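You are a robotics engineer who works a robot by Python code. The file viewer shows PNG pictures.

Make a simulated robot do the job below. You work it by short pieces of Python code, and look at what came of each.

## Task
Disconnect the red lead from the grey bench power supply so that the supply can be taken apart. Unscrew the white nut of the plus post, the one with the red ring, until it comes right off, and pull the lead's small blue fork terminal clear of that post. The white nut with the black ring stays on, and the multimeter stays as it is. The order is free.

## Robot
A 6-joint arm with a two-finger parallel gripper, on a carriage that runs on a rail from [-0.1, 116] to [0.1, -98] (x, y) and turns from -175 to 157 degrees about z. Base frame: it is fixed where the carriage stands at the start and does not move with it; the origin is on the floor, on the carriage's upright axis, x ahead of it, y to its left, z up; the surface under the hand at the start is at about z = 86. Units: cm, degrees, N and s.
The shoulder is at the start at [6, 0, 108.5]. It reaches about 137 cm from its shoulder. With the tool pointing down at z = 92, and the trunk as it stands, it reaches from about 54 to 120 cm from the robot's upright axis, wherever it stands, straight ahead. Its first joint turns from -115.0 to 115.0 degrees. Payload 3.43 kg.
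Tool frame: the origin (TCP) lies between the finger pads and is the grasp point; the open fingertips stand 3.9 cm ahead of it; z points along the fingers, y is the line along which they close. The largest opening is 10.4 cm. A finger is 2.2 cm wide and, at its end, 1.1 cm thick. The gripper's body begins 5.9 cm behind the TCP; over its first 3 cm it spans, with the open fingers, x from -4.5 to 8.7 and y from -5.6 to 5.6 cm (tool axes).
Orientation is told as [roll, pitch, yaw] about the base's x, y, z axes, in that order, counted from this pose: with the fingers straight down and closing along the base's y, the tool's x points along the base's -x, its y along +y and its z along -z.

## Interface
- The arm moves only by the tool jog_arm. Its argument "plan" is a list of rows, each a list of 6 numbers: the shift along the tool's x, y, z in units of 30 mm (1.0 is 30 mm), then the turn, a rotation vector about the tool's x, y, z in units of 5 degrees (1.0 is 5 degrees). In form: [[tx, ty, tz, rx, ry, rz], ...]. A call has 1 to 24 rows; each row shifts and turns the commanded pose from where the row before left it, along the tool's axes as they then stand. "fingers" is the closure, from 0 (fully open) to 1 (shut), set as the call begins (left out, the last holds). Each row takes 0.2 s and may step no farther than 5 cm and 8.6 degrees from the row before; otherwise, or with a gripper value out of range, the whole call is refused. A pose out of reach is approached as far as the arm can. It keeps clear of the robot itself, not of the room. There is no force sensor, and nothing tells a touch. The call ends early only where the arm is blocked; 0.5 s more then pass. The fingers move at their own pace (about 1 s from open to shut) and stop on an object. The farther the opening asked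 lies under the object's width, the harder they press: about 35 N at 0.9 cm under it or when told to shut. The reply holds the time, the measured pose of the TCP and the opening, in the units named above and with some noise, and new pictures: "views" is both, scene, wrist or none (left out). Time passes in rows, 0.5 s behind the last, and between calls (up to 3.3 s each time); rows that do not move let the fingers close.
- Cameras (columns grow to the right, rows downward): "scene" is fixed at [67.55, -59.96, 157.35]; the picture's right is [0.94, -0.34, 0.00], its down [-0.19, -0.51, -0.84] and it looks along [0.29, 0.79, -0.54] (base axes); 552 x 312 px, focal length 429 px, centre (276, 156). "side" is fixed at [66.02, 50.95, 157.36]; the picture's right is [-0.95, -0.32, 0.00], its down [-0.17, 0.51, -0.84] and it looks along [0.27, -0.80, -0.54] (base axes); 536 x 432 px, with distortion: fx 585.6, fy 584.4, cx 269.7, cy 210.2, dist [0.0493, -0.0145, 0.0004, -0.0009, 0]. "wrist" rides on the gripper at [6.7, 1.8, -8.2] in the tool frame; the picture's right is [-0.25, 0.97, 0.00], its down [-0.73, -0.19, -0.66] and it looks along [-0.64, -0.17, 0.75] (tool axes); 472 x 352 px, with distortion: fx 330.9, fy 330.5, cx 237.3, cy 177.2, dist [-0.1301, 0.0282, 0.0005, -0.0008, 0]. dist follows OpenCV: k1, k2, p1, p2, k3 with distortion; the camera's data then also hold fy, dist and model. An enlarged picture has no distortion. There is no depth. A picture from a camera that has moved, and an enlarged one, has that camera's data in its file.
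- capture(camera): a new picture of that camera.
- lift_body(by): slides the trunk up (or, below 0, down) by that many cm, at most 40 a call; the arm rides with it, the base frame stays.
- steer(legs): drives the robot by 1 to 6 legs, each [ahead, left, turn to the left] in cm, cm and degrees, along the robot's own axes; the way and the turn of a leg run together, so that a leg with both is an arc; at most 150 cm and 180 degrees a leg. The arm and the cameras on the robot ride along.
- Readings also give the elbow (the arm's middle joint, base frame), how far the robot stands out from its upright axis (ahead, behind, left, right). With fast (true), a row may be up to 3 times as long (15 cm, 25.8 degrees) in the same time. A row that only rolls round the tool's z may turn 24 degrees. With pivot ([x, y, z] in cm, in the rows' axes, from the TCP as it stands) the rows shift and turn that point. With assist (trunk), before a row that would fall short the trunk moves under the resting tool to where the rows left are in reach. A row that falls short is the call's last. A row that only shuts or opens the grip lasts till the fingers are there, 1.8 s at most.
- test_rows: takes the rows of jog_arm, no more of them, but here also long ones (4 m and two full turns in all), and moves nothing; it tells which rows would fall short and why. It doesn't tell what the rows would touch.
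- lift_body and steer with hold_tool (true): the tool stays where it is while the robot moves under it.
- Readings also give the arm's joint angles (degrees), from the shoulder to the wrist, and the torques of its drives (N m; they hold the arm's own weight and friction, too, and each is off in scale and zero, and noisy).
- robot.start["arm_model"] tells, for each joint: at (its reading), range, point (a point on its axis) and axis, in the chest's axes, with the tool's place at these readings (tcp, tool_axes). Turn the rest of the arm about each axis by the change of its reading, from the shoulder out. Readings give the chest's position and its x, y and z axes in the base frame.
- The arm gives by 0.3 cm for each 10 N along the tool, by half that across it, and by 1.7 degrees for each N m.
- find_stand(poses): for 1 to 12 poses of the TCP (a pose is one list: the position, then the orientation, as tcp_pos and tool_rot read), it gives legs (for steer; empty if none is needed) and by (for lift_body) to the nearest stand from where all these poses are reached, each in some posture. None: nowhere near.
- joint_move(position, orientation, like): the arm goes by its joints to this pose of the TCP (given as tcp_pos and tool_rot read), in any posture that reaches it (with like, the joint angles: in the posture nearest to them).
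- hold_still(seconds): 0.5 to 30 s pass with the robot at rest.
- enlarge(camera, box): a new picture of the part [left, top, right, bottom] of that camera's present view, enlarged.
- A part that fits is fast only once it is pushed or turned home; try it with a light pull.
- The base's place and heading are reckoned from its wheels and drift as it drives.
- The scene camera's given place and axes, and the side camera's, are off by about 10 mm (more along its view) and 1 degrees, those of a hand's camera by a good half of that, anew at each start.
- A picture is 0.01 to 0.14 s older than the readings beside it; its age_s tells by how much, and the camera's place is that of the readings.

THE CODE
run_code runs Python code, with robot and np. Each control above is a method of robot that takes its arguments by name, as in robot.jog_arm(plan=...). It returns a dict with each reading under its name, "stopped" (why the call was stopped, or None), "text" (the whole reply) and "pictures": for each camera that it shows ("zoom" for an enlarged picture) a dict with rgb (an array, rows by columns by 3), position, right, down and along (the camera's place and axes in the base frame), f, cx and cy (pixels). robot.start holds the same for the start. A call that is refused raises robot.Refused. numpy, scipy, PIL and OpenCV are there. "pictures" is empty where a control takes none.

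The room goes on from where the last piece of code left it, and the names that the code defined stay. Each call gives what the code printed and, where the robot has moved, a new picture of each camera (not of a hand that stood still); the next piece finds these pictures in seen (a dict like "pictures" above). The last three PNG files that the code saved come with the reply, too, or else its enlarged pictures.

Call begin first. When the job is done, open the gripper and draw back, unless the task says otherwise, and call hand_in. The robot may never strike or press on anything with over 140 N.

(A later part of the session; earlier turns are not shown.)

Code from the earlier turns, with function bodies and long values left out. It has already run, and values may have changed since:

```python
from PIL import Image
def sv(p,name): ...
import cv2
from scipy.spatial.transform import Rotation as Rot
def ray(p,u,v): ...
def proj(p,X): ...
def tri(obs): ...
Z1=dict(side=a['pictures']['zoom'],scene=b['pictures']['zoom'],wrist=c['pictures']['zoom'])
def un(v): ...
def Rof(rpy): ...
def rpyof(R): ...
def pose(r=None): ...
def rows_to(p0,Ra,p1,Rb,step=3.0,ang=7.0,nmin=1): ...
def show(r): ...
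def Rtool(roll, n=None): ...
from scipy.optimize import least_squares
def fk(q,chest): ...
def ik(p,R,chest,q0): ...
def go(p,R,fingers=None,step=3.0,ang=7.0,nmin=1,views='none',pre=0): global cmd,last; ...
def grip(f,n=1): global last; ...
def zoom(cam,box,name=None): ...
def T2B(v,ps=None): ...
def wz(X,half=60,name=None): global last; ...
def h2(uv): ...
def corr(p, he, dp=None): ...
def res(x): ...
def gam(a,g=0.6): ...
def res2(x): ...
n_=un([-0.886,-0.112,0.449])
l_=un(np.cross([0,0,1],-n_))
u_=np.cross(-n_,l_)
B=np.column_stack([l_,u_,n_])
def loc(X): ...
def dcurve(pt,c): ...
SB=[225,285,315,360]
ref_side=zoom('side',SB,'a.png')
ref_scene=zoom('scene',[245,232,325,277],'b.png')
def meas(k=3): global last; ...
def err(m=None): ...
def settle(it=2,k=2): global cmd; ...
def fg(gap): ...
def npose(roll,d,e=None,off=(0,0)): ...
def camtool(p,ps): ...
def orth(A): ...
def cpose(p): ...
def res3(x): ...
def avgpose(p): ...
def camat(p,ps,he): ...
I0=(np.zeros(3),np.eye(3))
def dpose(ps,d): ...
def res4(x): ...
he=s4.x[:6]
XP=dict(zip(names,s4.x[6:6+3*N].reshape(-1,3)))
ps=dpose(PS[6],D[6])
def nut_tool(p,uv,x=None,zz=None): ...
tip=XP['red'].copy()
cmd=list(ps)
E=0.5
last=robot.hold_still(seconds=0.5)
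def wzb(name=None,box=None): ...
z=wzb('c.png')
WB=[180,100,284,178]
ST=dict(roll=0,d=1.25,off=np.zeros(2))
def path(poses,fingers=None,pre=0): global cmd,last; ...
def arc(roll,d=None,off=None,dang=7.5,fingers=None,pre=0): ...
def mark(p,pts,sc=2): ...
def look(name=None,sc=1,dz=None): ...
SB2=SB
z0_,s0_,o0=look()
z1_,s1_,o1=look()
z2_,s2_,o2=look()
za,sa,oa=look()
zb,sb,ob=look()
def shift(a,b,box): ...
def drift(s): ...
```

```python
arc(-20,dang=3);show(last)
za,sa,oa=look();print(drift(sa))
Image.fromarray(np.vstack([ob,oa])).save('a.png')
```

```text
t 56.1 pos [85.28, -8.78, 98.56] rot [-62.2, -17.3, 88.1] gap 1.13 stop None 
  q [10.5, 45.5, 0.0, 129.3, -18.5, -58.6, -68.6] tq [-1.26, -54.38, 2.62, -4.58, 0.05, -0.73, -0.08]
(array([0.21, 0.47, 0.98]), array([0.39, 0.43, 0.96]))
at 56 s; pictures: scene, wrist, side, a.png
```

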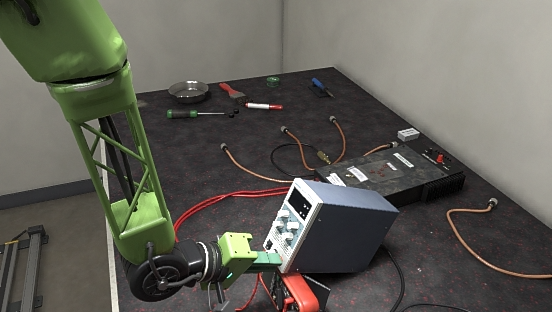

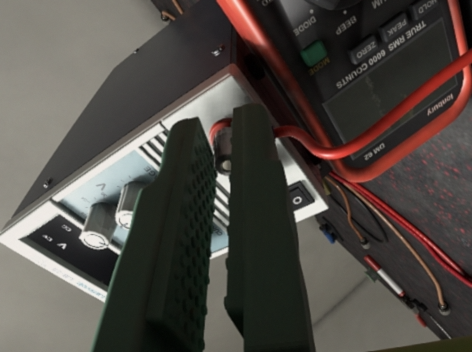

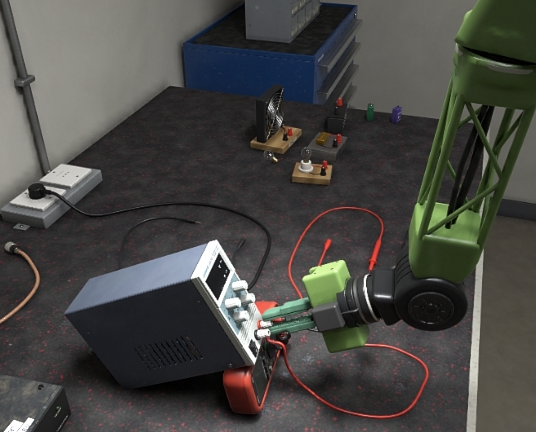

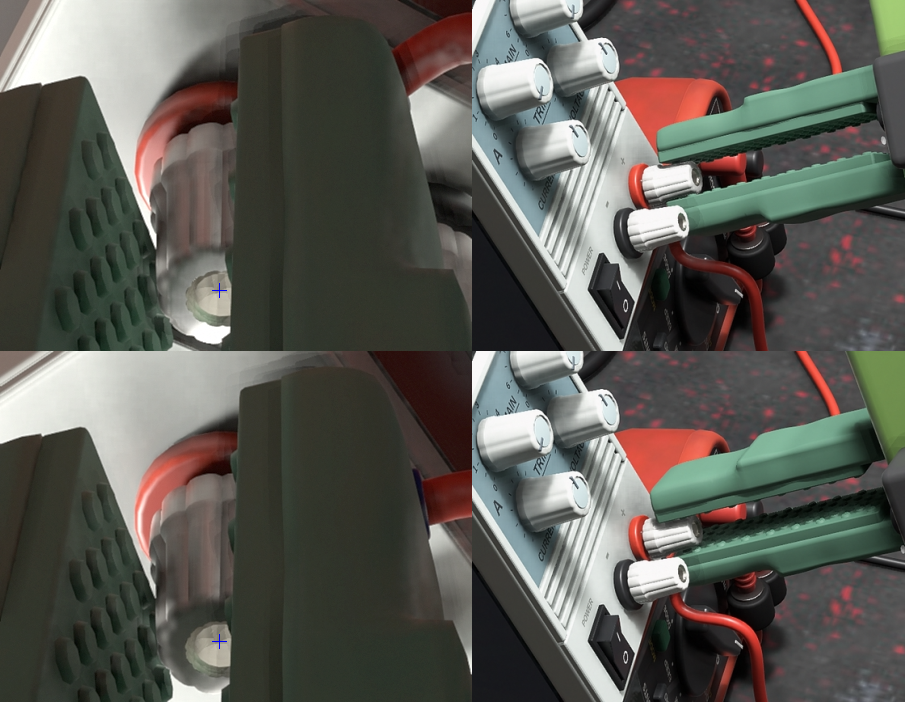

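```python
ims=[]
for r_ in (-5,45):
    arc(r_,d=1.26,dang=5);show(last)
    za,sa,oa=look();print(drift(sa));ims.append(oa)
grip(fg(1.7),2);show(last)
za,sa,oa=look();print(drift(sa));ims.append(oa)
Image.fromarray(np.vstack(ims)).save('a.png')
total=90
```

```text
t 57.1 pos [85.38, -8.86, 98.65] rot [-63.3, -4.2, 95.2] gap 1.13 stop None 
  q [10.5, 45.4, 0.0, 129.2, -18.6, -58.4, -83.5] tq [-1.73, -52.91, 2.29, -3.08, 0.28, -0.36, 0.02]
(array([0.88, 0.7 , 0.98]), array([ 2.05, -0.33,  0.97]))
t 59.5 pos [85.64, -8.65, 99.05] rot [-54.9, 39.3, 121.2] gap 1.02 stop None 
  q [10.3, 45.1, 0.0, 129.1, -18.6, -58.0, -132.9] tq [1.21, -53.04, 1.46, -4.68, 0.69, -0.66, -0.35]
(array([0.91, 0.59, 0.99]), array([1.54, 0.06, 0.97]))
t 60.2 pos [85.46, -8.81, 99.1] rot [-54.9, 39.3, 121.2] gap 1.63 stop None 
  q [10.4, 45.1, 0.0, 129.1, -18.7, -58.1, -132.9] tq [-0.1, -54.55, 1.55, -6.79, 0.58, -1.12, -0.07]
(array([0.66, 0.57, 0.97]), array([0.58, 0.47, 0.96]))
at 60 s; pictures: scene, wrist, side, a.png
```

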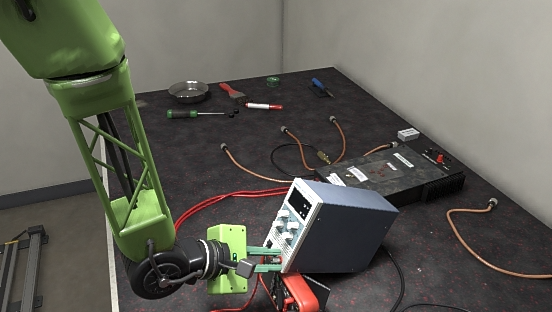

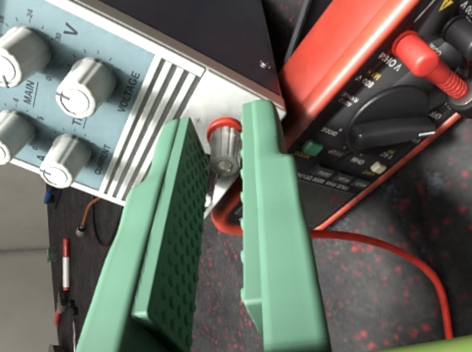

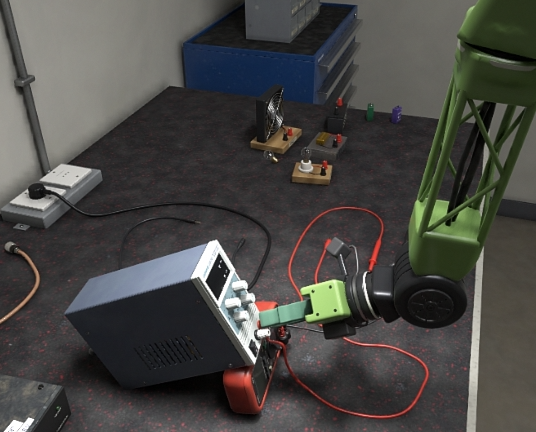

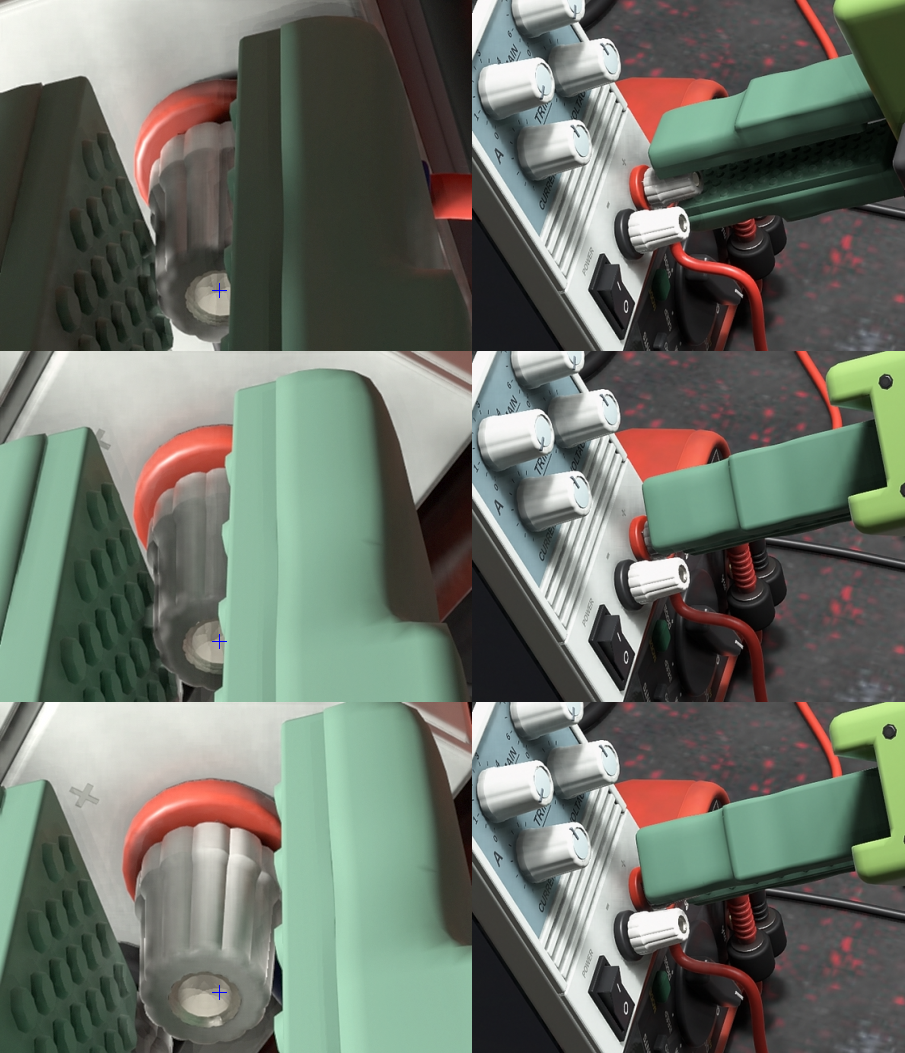

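```python
arc(-45,off=(0.08,-0.09));show(last)
za,sa,oa=look();print(drift(sa))
def crop(s,box=(185,180,305,300),k=4): return cv2.resize(s['rgb'][box[1]:box[3],box[0]:box[2]],None,fx=k,fy=k,interpolation=cv2.INTER_CUBIC)
def nutshift(s): return shift(s1_,s,(250,203,282,243))
print(nutshift(sa))
Image.fromarray(np.hstack([crop(s1_),crop(sa)])).save('b.png')
Image.fromarray(np.vstack([o1,oa])).save('a.png')
```

```text
t 63.1 pos [85.12, -8.69, 98.41] rot [-54.4, -39.0, 73.2] gap 1.63 stop None 
  q [10.4, 45.6, 0.0, 129.4, -18.7, -58.3, -43.3] tq [-0.35, -53.05, 1.49, -6.28, 0.54, -1.28, -0.29]
(array([0.65, 0.62, 0.97]), array([0.74, 0.52, 0.97]))
[-16.22  56.14   0.89]
at 63 s; pictures: scene, wrist, side, b.png, a.png
```

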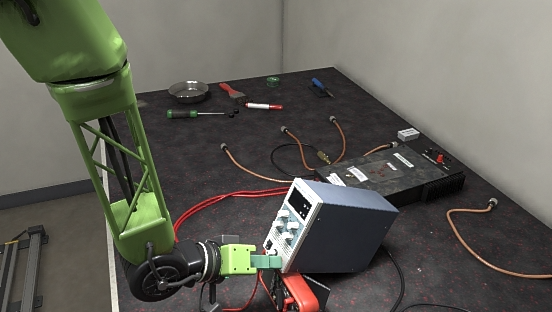

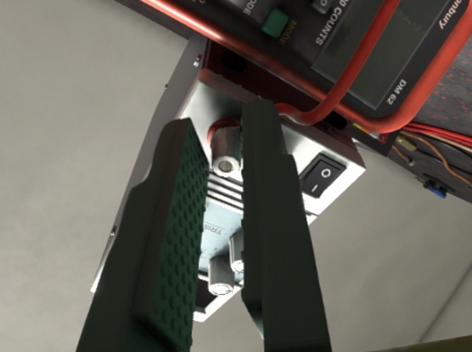

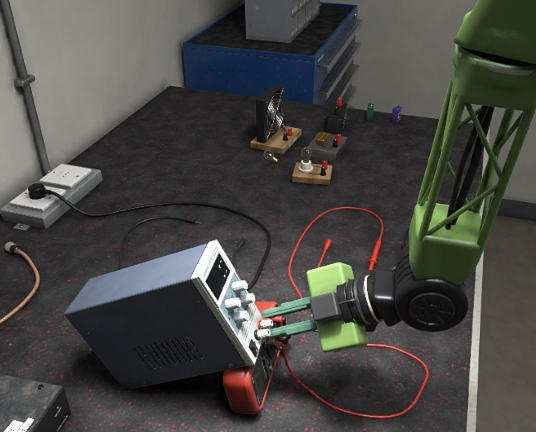

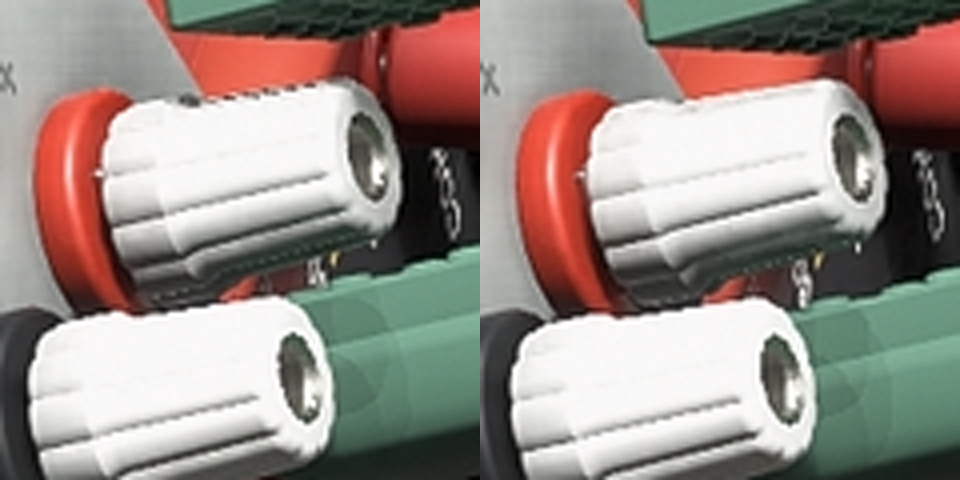

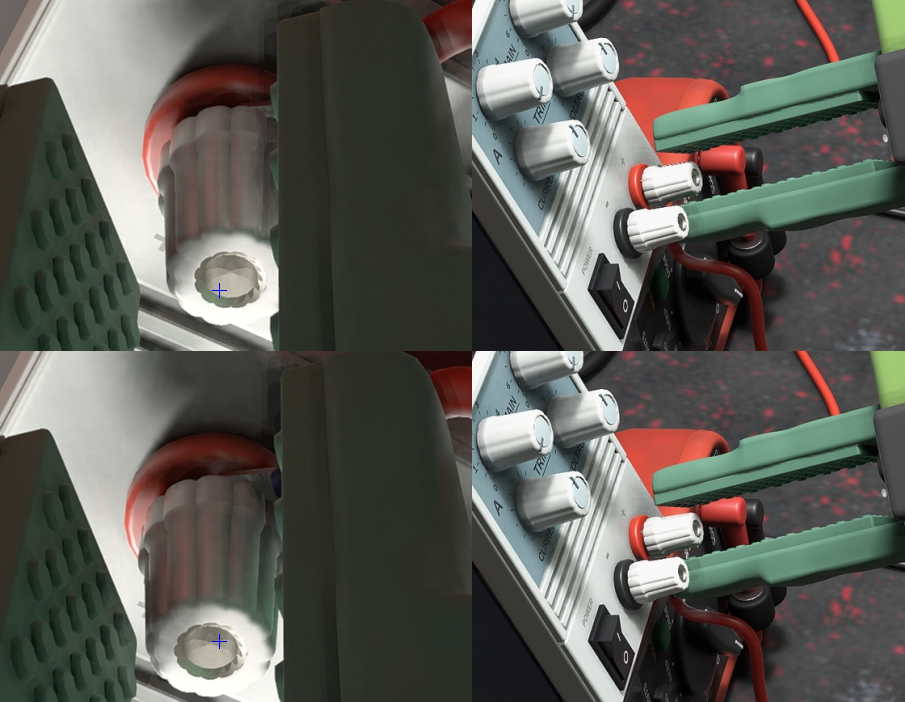

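```python
def shift2(a,b,box,m=14,dx0=0,dy0=0):
    x0,y0,x1,y1=box
    A=cv2.cvtColor(a['rgb'],cv2.COLOR_RGB2GRAY).astype(np.float32);Bm=cv2.cvtColor(b['rgb'],cv2.COLOR_RGB2GRAY).astype(np.float32)
    hp=lambda I:cv2.GaussianBlur(I,(0,0),1)-cv2.GaussianBlur(I,(0,0),6)
    r=cv2.matchTemplate(hp(Bm)[y0-m+dy0:y1+m+dy0,x0-m+dx0:x1+m+dx0],hp(A)[y0:y1,x0:x1],cv2.TM_CCOEFF_NORMED);_,mx,_,(x,y)=cv2.minMaxLoc(r)
    def sp(a,b,c): return 0.5*(a-c)/(a-2*b+c)
    dx=sp(r[y,x-1],r[y,x],r[y,x+1]) if 0<x<r.shape[1]-1 else 0;dy=sp(r[y-1,x],r[y,x],r[y+1,x]) if 0<y<r.shape[0]-1 else 0
    return np.array([x+dx-m+dx0,y+dy-m+dy0,mx])
AXP=proj(s1_,tip+n_)-proj(s1_,tip);print('px per cm along axis',AXP)
def nutout(s,guess=0):
    g=np.round(AXP*guess).astype(int)
    a=shift2(s1_,s,(262,206,283,236),dx0=g[0],dy0=g[1]);b=shift2(s1_,s,(246,260,267,290))
    return float((a[:2]-b[:2])@AXP/(AXP@AXP)),round(a[2],2),b[:2]
def ringleft(z):
    a=z['rgb'].astype(int);m=(a[...,0]>a[...,1]*1.7+10)&(a[...,0]>60)
    m=m[40:260,90:200];c=np.where(m.sum(0)>=6)[0]
    return round((c[0]+90-134)/120,2) if len(c) else None
print(nutout(sa),ringleft(za))
def stroke(gapc=0.85,a0=-45,a1=45,dd=0.02):
    global total
    grip(fg(gapc),2);g0=last['finger_gap']
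    arc(a1,d=ST['d']+dd,dang=6);g1=last['finger_gap']
    zb,sb,ob=look()
    grip(fg(1.7),1)
    ze=wzb()
    arc(a0,dang=8)
    za,sa,oa=look();total+=a1-a0
    print(total,'gaps',g0,g1,'held drift',drift(sb)[1][:2],'y end',ringleft(ze),'y start',ringleft(za),'out',nutout(sa,ST['d']-1.25),'drift',drift(sa)[0][:2])
    return za,sa,oa,ob
arc(-45,off=(0.04,-0.07))
for i in range(3):
    za,sa,oa,ob=stroke()
Image.fromarray(np.hstack([crop(s1_),crop(sa)])).save('b.png')
Image.fromarray(np.vstack([ob,oa])).save('a.png')
```

```text
px per cm along axis [35.29 -8.37]
(0.023456531637114943, np.float64(0.85), array([0.63, 0.63])) -0.08
180 gaps 1.21 1.21 held drift [2.91 0.65] y end -0.18 y start 0.05 out (0.047761604726380864, np.float64(0.84), array([1.96, 1.91])) drift [1.83 1.92]
270 gaps 1.02 1.02 held drift [4.79 0.96] y end -0.26 y start 0.15 out (0.062059780060841306, np.float64(0.92), array([3.15, 1.92])) drift [3.07 1.97]
360 gaps 1.05 1.05 held drift [5.2 0.3] y end -0.31 y start 0.13 out (0.07185151828960969, np.float64(0.84), array([3.58, 1.34])) drift [3.63 1.37]
at 87 s; pictures: scene, wrist, side, b.png, a.png
```

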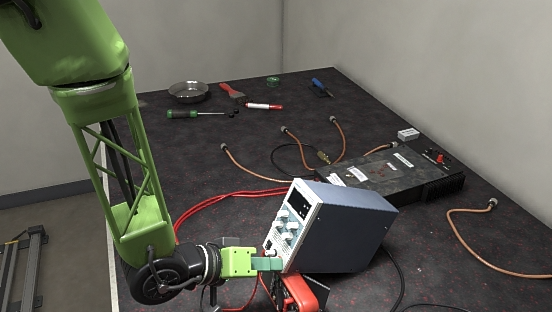

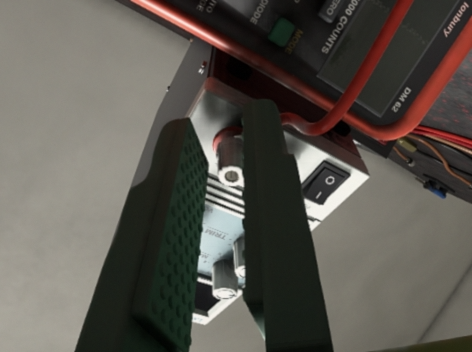

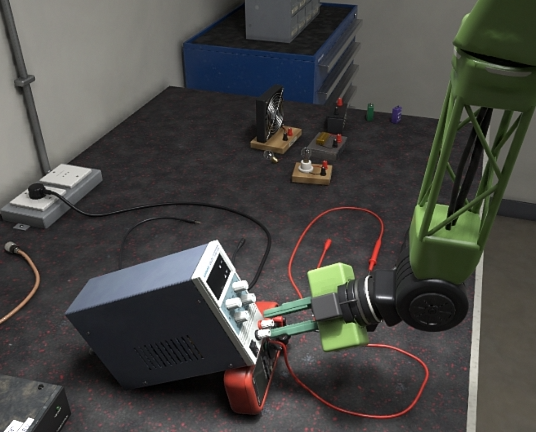

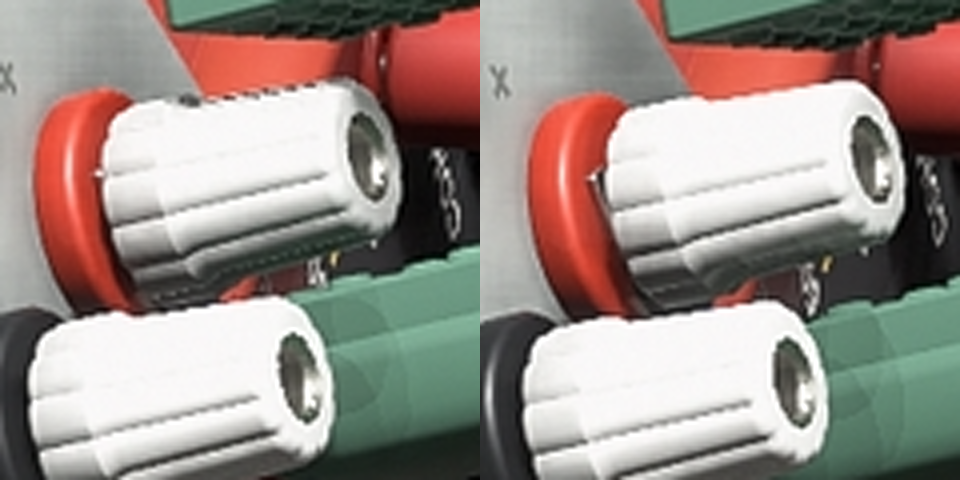

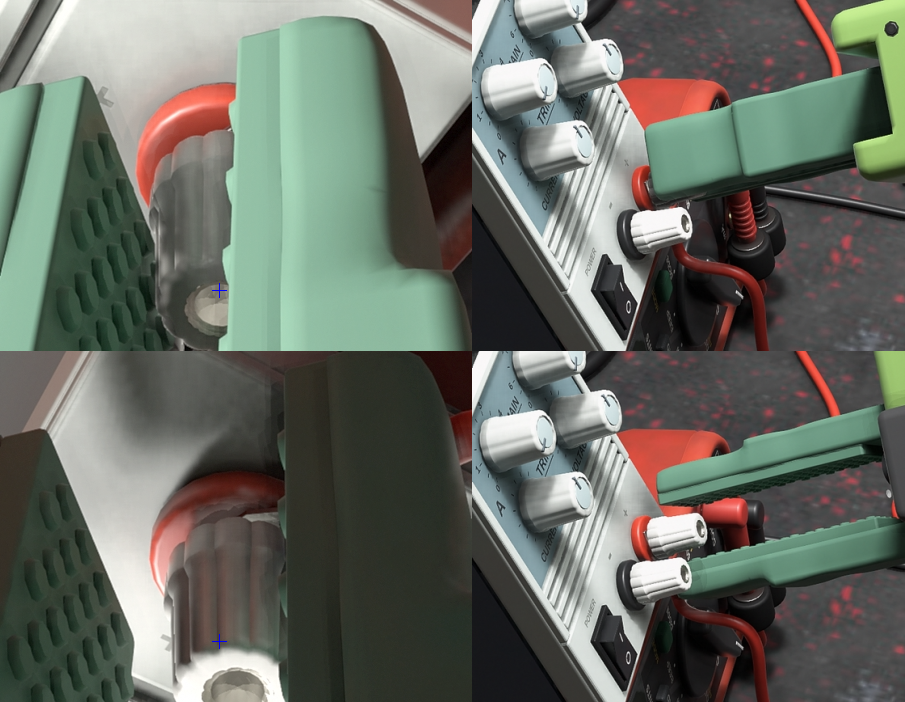

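```python
show(last);print('tool err',err(),err(cpose(za)))
SCB=[245,232,325,277]
def disp():
    s=zoom('side',SB);c=zoom('scene',SCB)
    a=shift2(ref_side,s,(100,290,205,410),m=22);b=shift2(ref_scene,c,(290,120,400,280),m=22)
    J=np.array([[*(proj(ref_side,tip+e)-proj(ref_side,tip)),*(proj(ref_scene,tip+e)-proj(ref_scene,tip))] for e in (l_,u_,n_)]).T
    x,rs,_,_=np.linalg.lstsq(J,np.r_[a[:2],b[:2]],rcond=None)
    return x,a,b,rs,s,c
d_=disp();print(d_[:4])
Image.fromarray(np.vstack([ref_scene['rgb'],d_[5]['rgb']])).save('a.png')
a=zoom('side',[50,220,320,432])
Image.fromarray(np.hstack([a['rgb'],(np.clip(np.abs(a['rgb'].astype(int)-Z1['side']['rgb'])*3,0,255)).astype(np.uint8)])).save('b.png')
```

```text
t 86.7 pos [85.16, -8.93, 98.21] rot [-54.7, -39.0, 73.3] gap 1.7 stop None 
  q [10.8, 45.8, 0.0, 129.4, -19.0, -58.7, -43.4] tq [0.4, -53.42, 0.99, -5.83, 0.72, -1.06, -0.06]
tool err (array([-0.3 , -0.25, -0.17]), array([-0.01,  0.1 ,  0.27])) (array([-0.46, -0.13, -0.08]), array([-0.01,  0.23,  0.21]))
(array([ 0.01, -0.05,  0.07]), array([3.63, 1.37, 0.98]), array([-3.01,  1.15,  0.98]), array([0.11]))
at 87 s; pictures: a.png, b.png
```

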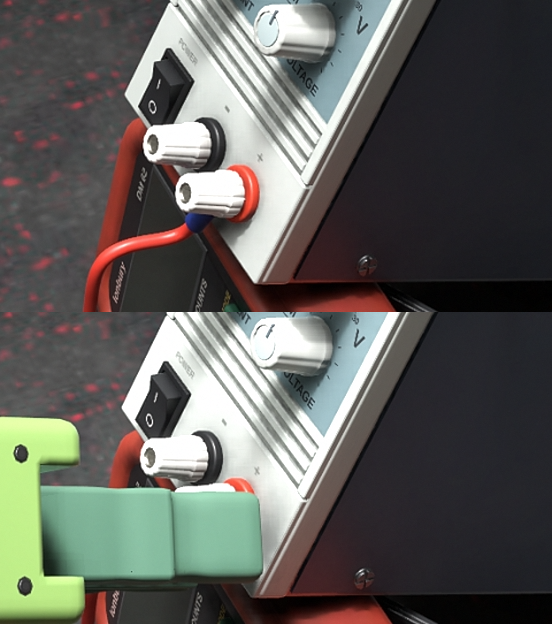

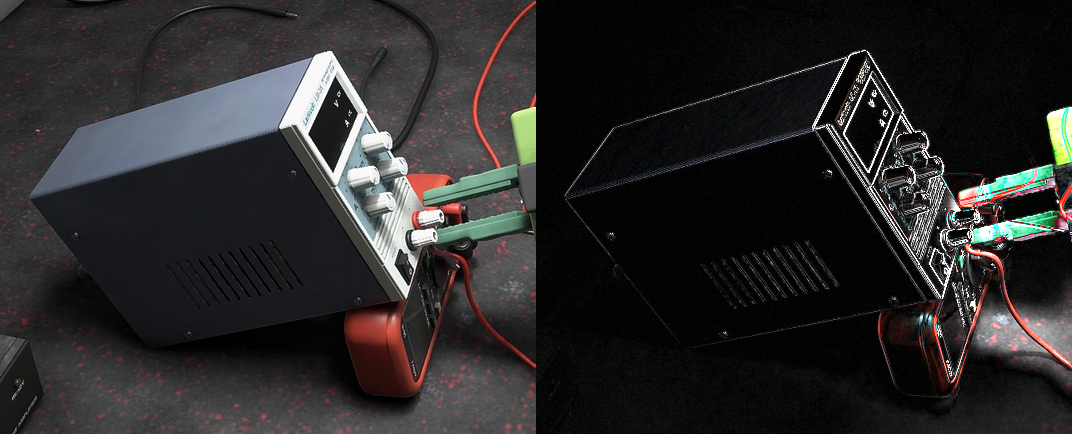

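```python
WB=[180,108,284,186]
tipref=tip.copy()
def hpf(rgb,s=8):
    I=cv2.cvtColor(rgb,cv2.COLOR_RGB2GRAY).astype(np.float32);I=np.log(I+20);return cv2.GaussianBlur(I,(0,0),1.5)-cv2.GaussianBlur(I,(0,0),s)
TPL=hpf(z1_['rgb'])[278-34:278+35,229-44:229+43]
def findnut(z):
    r=cv2.matchTemplate(hpf(z['rgb']),TPL,cv2.TM_CCOEFF_NORMED);_,mx,_,(x,y)=cv2.minMaxLoc(r)
    return np.array([x+44,y+34.]),mx
OUT=0.07;DISP=d_[0].copy()
def handpose(z,uv):
    ps=avgpose(z);Rt=ps[1]
    def f(d):
        return np.r_[d/0.05,(proj(camat(z,(ps[0]+d,Rt),he),tip)-uv)/2]
    s=least_squares(f,np.zeros(3));return (ps[0]+s.x,Rt),s.x
def centre(roll=-45,d=1.25,tol=0.05,it=4,verbose=False):
    global cmd,tip
    tip=tipref+B@DISP+OUT*n_
    for i in range(it):
        z=wzb();uv,mx=findnut(z)
        if mx<0.5: raise RuntimeError('nut not found %.2f'%mx)
        ps,dx=handpose(z,uv)
        tg=npose(roll,d);e=tg[1].T@(ps[0]-tg[0])
        if verbose: print('  uv',uv,round(mx,2),'fix',dx,'err tool',e,'rot',np.degrees(Rot.from_matrix(ps[1]@tg[1].T).as_rotvec()))
        if np.abs(e).max()>0.6: raise RuntimeError('large error')
        if (np.abs(e)<np.array([tol*1.2,tol,tol*2])).all() or i==it-1: break
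        cmd=list(ps);go(*tg)
    cmd=[tg[0],ps[1]];ST.update(roll=roll,d=d,off=np.zeros(2))
    return z,e
z,e=centre(verbose=True);print(e)
za,sa,oa=look('a.png')
```

```text
uv [236. 306.] 0.87 fix [-0.02  0.05 -0.02] err tool [ 0.37 -0.05  0.2 ] rot [-0.14 -0.03  0.26]
  uv [217. 251.] 0.91 fix [-0.02  0.06 -0.05] err tool [-0.01  0.01 -0.04] rot [-0.03  0.   -0.26]
[-0.01  0.01 -0.04]
at 87 s; pictures: scene, wrist, side, a.png
```

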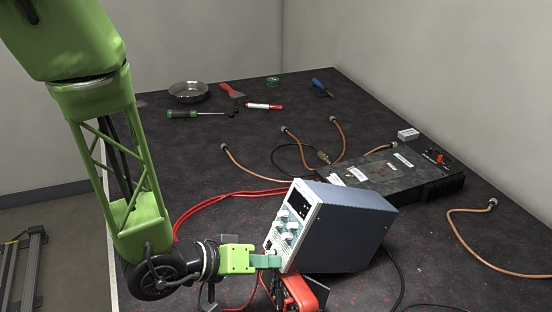

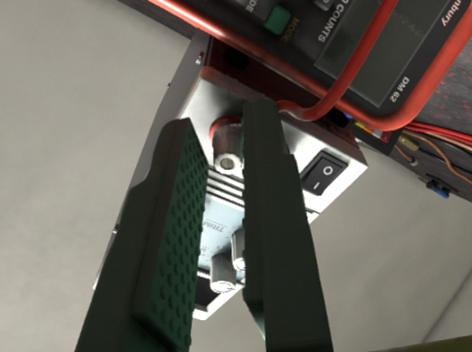

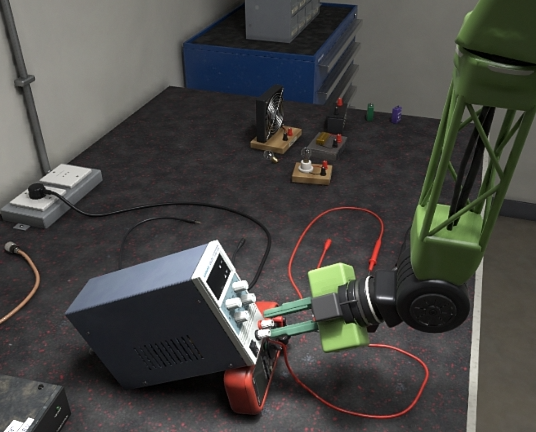

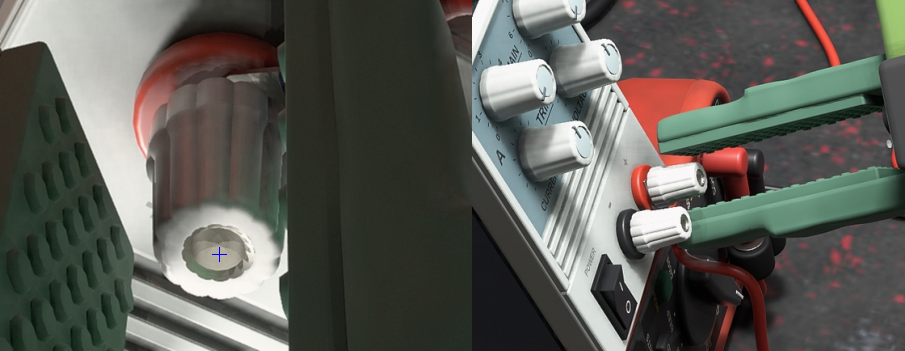

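```python
def axial(dn,fingers=None):
    global last
    kw={} if fingers is None else dict(fingers=fingers)
    last=robot.jog_arm(plan=[[0,0,-dn/3,0,0,0]],views='none',**kw)
def ringtop(z):
    a=z['rgb'].astype(float);m=(a[...,0]>a[...,1]*1.6+10)&(a[...,0]>60)
    ys,xs=np.where(m[0:200,100:225]);
    return np.array([xs.mean()+100,ys.mean(),np.percentile(ys,1),len(ys)])
arc(45,d=1.26,dang=6,fingers=fg(0.85),pre=3);total+=90;print(last['finger_gap'])
zb,sb,ob=look();print('held',disp()[0],ringtop(zb))
axial(0.12)
zc,sc,oc=look();print('pull',disp()[0],ringtop(zc))
Image.fromarray(np.vstack([ob,oc])).save('a.png')
```

```text
1.01
held [-0.   -0.09  0.08] [ 177.17   72.87   30.   4533.  ]
pull [-0.01 -0.08  0.09] [ 177.35   72.84   30.   4492.  ]
at 92 s; pictures: scene, wrist, side, a.png
```

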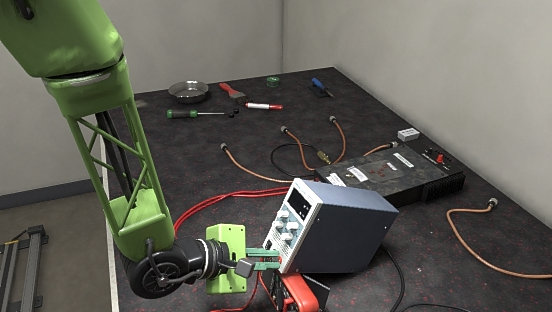

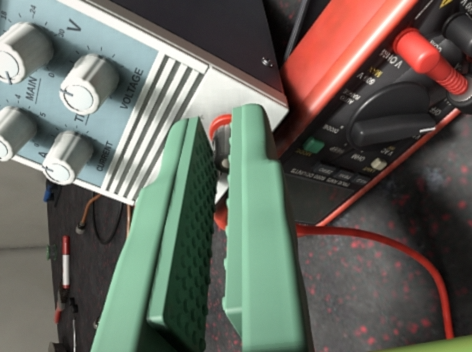

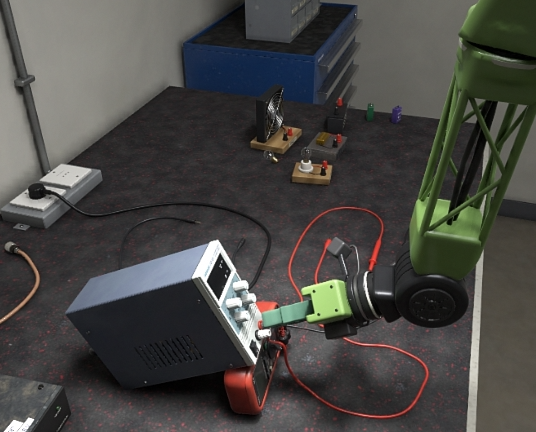

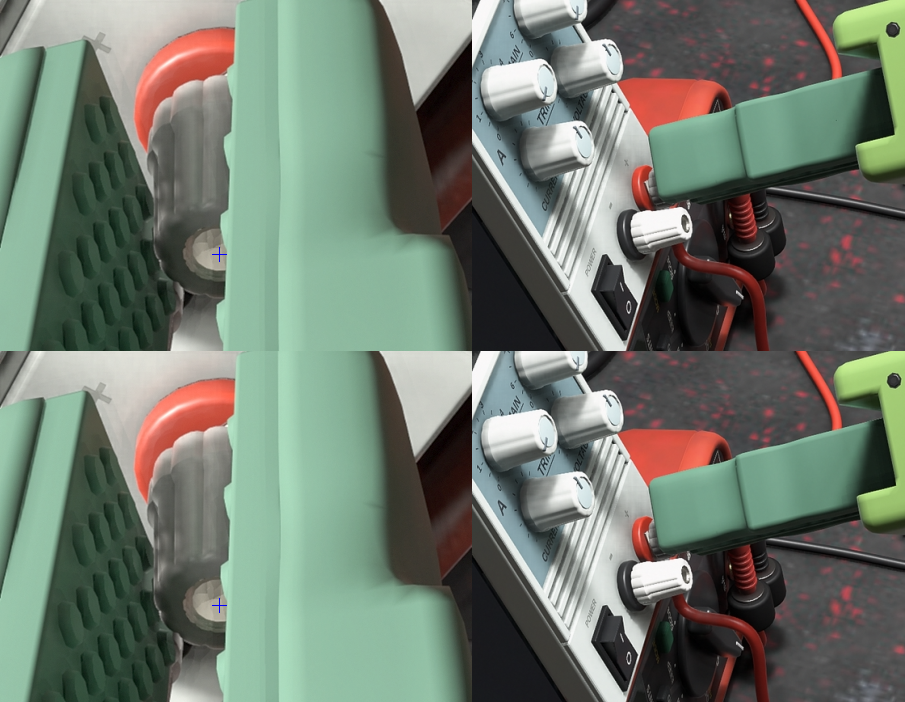

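```python
grip(fg(1.7),1);ze=wzb();print('opened',ringtop(ze))
ST['d']=1.38;cmd=list(npose(45,1.38))
def back():
    global DISP,OUT
    arc(-45,d=1.25,dang=8)
    d_=disp();DISP=d_[0];o=nutout(d_[4],OUT);OUT=o[0] if o[1]>0.6 else OUT+0.0175
    z,e=centre()
    return o,e,d_[4],z
o,e,sa,za=back();print(total,o,e,DISP)
LOG=[]
def stroke(pull=0.15):
    global total,cmd,zb,zc,sa,za,ze
    arc(45,d=1.26,dang=6,fingers=fg(0.85),pre=3);total+=90;g=last['finger_gap']
    zb=wzb();rb=ringtop(zb)
    axial(pull);ST['d']+=pull;cmd=list(npose(45,ST['d']))
    zc=wzb();rc=ringtop(zc)
    exp=LOG[-1] if LOG else None
    print(total,'gap',g,'ring',rb,rc[:3]-rb[:3],end=' ')
    sh=shift2(zb,zc,(60,14,200,60),m=13);print('bg',sh)
    if abs(rc[2]-rb[2])>2.5 or abs(rc[3]/rb[3]-1)>0.06 or g<0.9:
        print('FREE?');return False
    grip(fg(1.7),1);ze=wzb()
    o,e,sa,za=back();print('    jump',(ringtop(ze)-rc)[2],'out %.3f'%o[0],o[1],'e',e,'disp',DISP)
    LOG.append((total,rb,o[0]));return True
for i in range(3):
    if not stroke(): break
Image.fromarray(np.hstack([crop(s1_),crop(sa)])).save('b.png')
Image.fromarray(np.hstack([gam(zc['rgb']),gam(za['rgb'])])).save('a.png')
```

```text
opened [ 173.03   47.3     7.   4735.  ]
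450 (0.09249765878260205, np.float64(0.84), array([3.99, 1.6 ])) [-0.05  0.   -0.01] [ 0.01 -0.06  0.08]
540 gap 1.17 ring [ 177.18   73.67   31.   4591.  ] [-0.11 -0.12  0.  ] bg [-0.02 -0.06  1.  ]
    jump 0.0 out 0.113 0.84 e [ 0.04  0.01 -0.12] disp [ 0.02 -0.07  0.08]
630 gap 1.0 ring [ 178.32   72.11   29.   4518.  ] [ 0.06 -0.22  0.  ] bg [-0.08 -0.08  1.  ]
    jump -6.0 out 0.134 0.85 e [ 0.04 -0.04 -0.05] disp [ 0.02 -0.07  0.08]
720 gap 1.16 ring [ 180.14   82.39   39.   4481.  ] [0.04 0.13 0.  ] bg [0.02 0.01 1.  ]
    jump -12.0 out 0.150 0.84 e [-0.03  0.07  0.04] disp [ 0.01 -0.11  0.18]
at 126 s; pictures: scene, wrist, side, b.png, a.png
```

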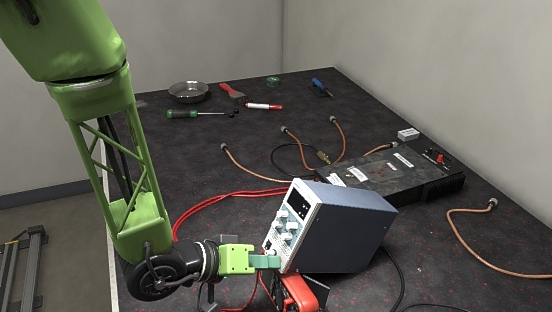

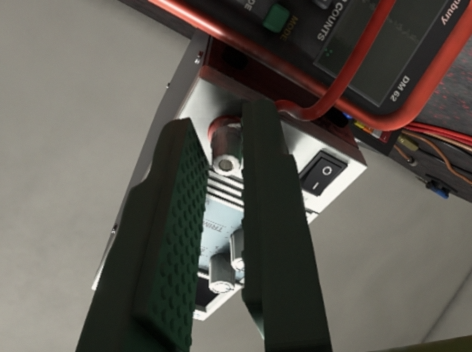

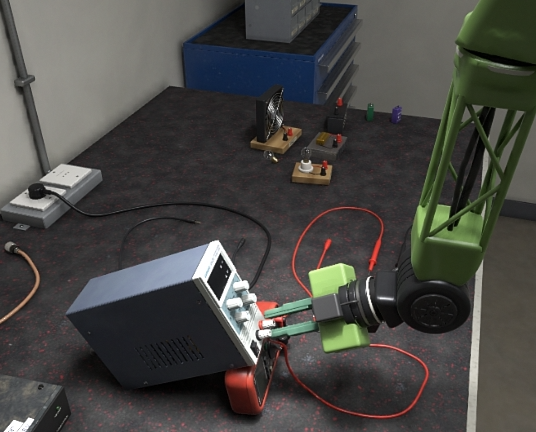

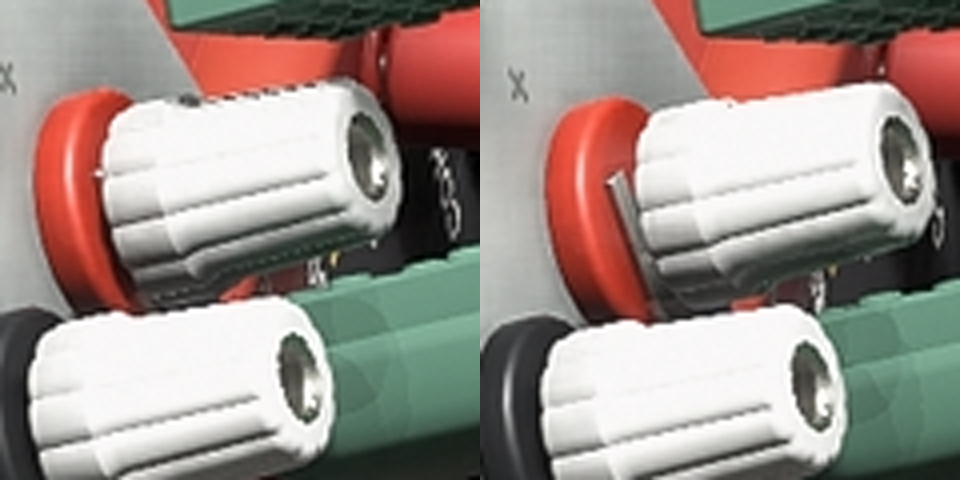

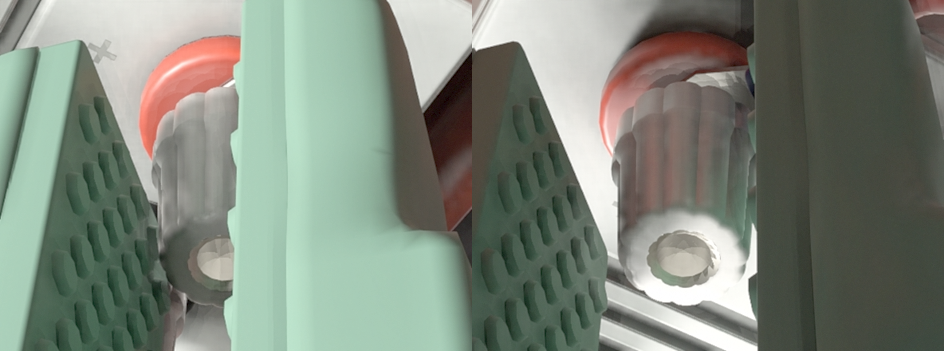

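```python
def disp():
    s=zoom('side',SB);c=zoom('scene',SCB)
    J=np.array([[*(proj(ref_side,tipref+e)-proj(ref_side,tipref)),*(proj(ref_scene,tipref+e)-proj(ref_scene,tipref))] for e in (l_,u_,n_)]).T
    g=np.round(J@DISP).astype(int)
    a=shift2(ref_side,s,(100,290,205,400),m=14,dx0=g[0],dy0=g[1]);b=shift2(ref_scene,c,(290,120,400,270),m=14,dx0=g[2],dy0=g[3])
    x,rs,_,_=np.linalg.lstsq(J,np.r_[a[:2],b[:2]],rcond=None)
    return x,a,b,rs,s,c
def nutout(s,guess=0):
    gb=np.round(proj(s1_,tipref+B@DISP)-proj(s1_,tipref)).astype(int);g=np.round(AXP*guess).astype(int)+gb
    a=shift2(s1_,s,(262,206,283,236),m=8,dx0=g[0],dy0=g[1]);b=shift2(s1_,s,(246,260,267,290),m=8,dx0=gb[0],dy0=gb[1])
    return float((a[:2]-b[:2])@AXP/(AXP@AXP)),round(a[2],2),b[:2]
def stroke(pull=0.1,dd=-0.02):
    global total,cmd,zb,zc,sa,za,ze
    arc(45,d=1.25+dd,dang=6,fingers=fg(0.9),pre=3);total+=90;g=last['finger_gap']
    zb=wzb();rb=ringtop(zb);d1=disp()[0]
    axial(pull);ST['d']+=pull;cmd=list(npose(45,ST['d']))
    zc=wzb();rc=ringtop(zc);d2=disp()[0]
    print(total,'gap',g,'ring',rb,rc[:3]-rb[:3],'d1',d1,'d2',d2)
    if abs(rc[2]-rb[2])>1.5 or abs(rc[1]-rb[1])>1.0 or abs(rc[3]/rb[3]-1)>0.05 or g<0.93 or (LOG and abs(rb[3]/LOG[-1][1][3]-1)>0.12):
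        print('FREE?');return False
    grip(fg(1.7),1);ze=wzb()
    o,e,sa,za=back();print('    jump',(ringtop(ze)-rc)[2],'out %.3f'%o[0],o[1],'e',e,'disp',DISP)
    LOG.append((total,rb,o[0]));return True
for i in range(4):
    if not stroke(): break
Image.fromarray(np.hstack([crop(s1_),crop(sa,(195,180,315,300))])).save('b.png')
Image.fromarray(np.hstack([gam(zc['rgb']),gam(za['rgb'])])).save('a.png')
```

```text
810 gap 1.01 ring [ 177.04   73.73   27.   5500.  ] [-0.41  0.96  1.  ] d1 [ 0.02 -0.13  0.18] d2 [ 0.02 -0.13  0.18]
FREE?
at 131 s; pictures: scene, wrist, side, b.png, a.png
```

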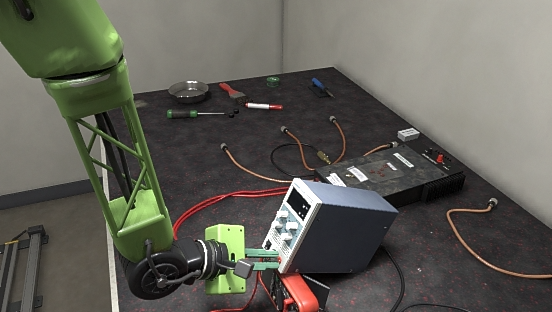

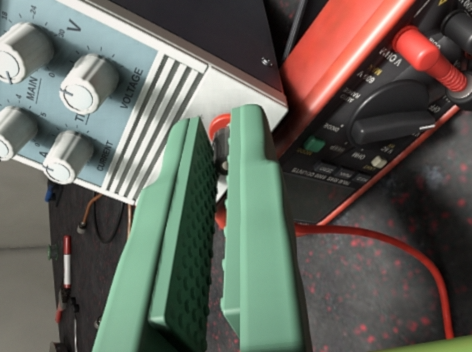

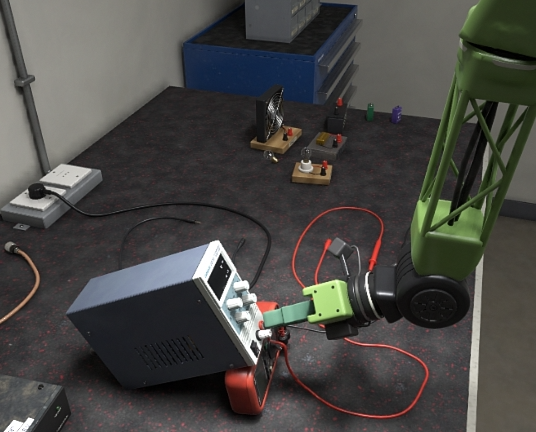

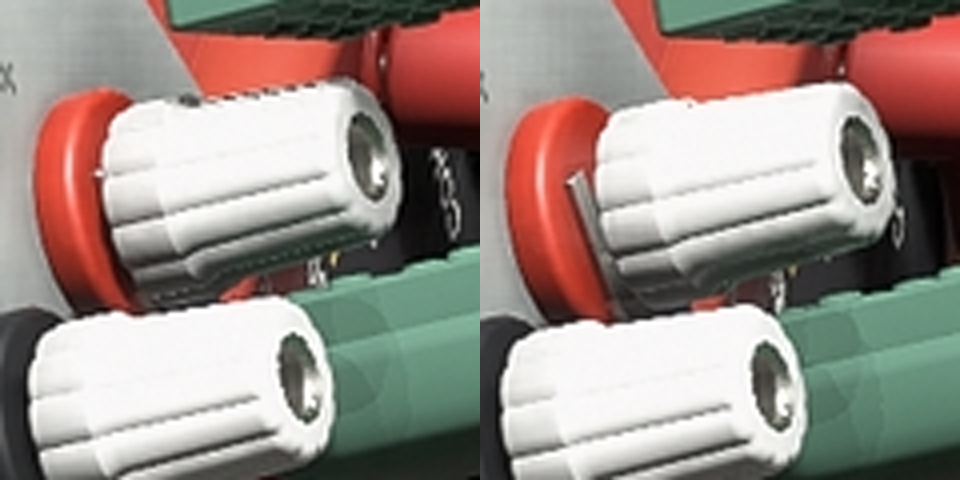

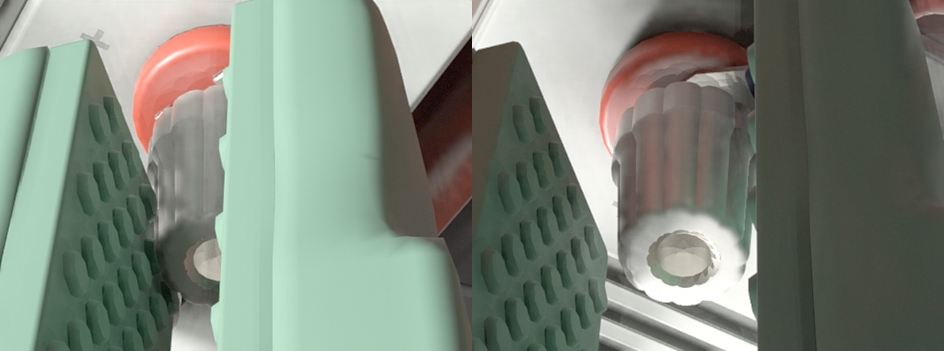

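```python
zp=zc
axial(0.15);zc=wzb();d2=disp();print(ringtop(zp),ringtop(zc),d2[0]);show(last)
Image.fromarray(np.hstack([gam(zb['rgb']),gam(zp['rgb']),gam(zc['rgb'])])).save('a.png')
Image.fromarray(np.hstack([crop(d2[4],(185,170,305,290)),crop(d2[5],(160,130,280,250))])).save('b.png')
```

```text
[ 176.63   74.69   28.   5473.  ] [ 171.42   61.6     8.   7545.  ] [ 0.03 -0.12  0.18]
t 131.1 pos [84.87, -8.65, 99.21] rot [-54.9, 39.0, 121.3] gap 1.01 stop None 
  q [10.6, 44.9, 0.0, 129.7, -19.1, -58.3, -132.7] tq [-1.69, -52.76, 2.58, -4.72, 0.36, -1.07, -0.28]
at 131 s; pictures: scene, wrist, side, a.png, b.png
```

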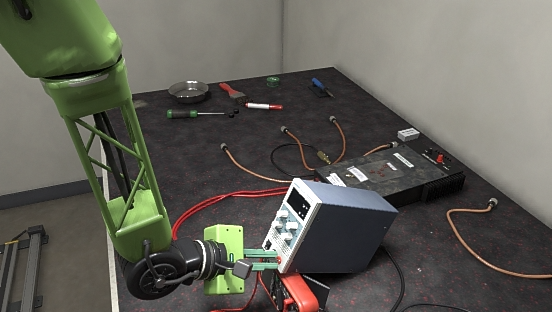

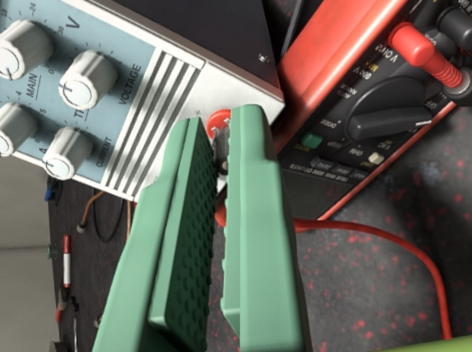

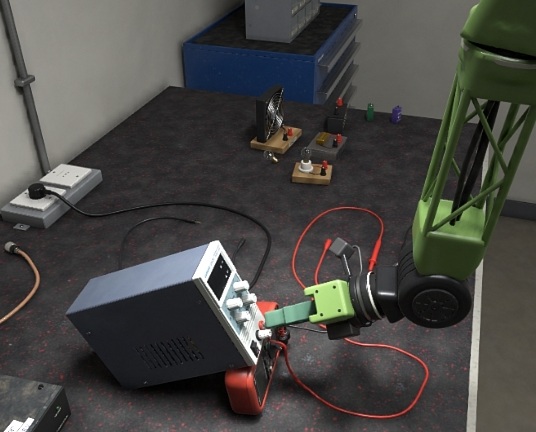

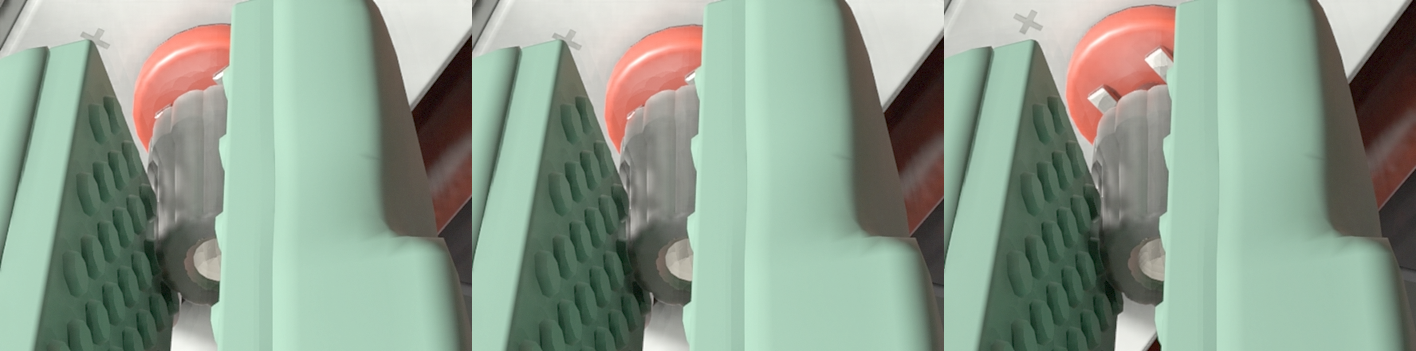

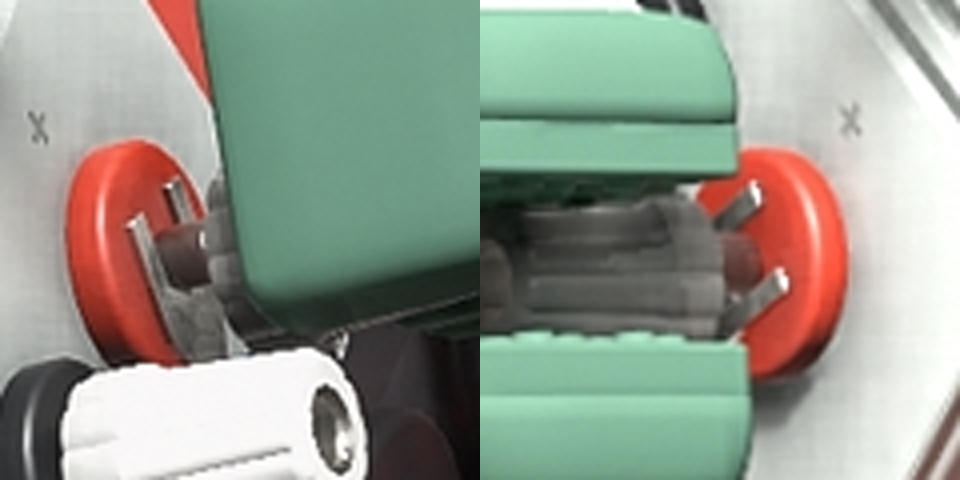

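```python
ims=[]
for dn,k in ((0.4,3),(0.6,3),(2.0,5)):
    last=robot.jog_arm(plan=[[0,0,-dn/3/k,0,0,0]]*k,views='none');d2=disp();print(d2[0],last['finger_gap'])
    ims.append(np.hstack([crop(d2[4],(180,160,360,300),3),crop(d2[5],(110,120,290,260),3)]))
Image.fromarray(np.vstack(ims)).save('b.png');show(last)
zc=wzb('a.png',[150,50,310,190])
```

```text
[ 0.03 -0.12  0.18] 1.01
[ 0.03 -0.12  0.18] 1.01
[ 0.03 -0.12  0.18] 1.01
t 134.4 pos [82.18, -8.97, 100.55] rot [-54.9, 38.9, 121.5] gap 1.01 stop None 
  q [11.4, 43.1, 0.0, 132.9, -19.7, -59.6, -133.1] tq [0.28, -52.29, 1.33, -6.54, 0.55, -1.19, -0.3]
at 134 s; pictures: scene, wrist, side, b.png, a.png
```

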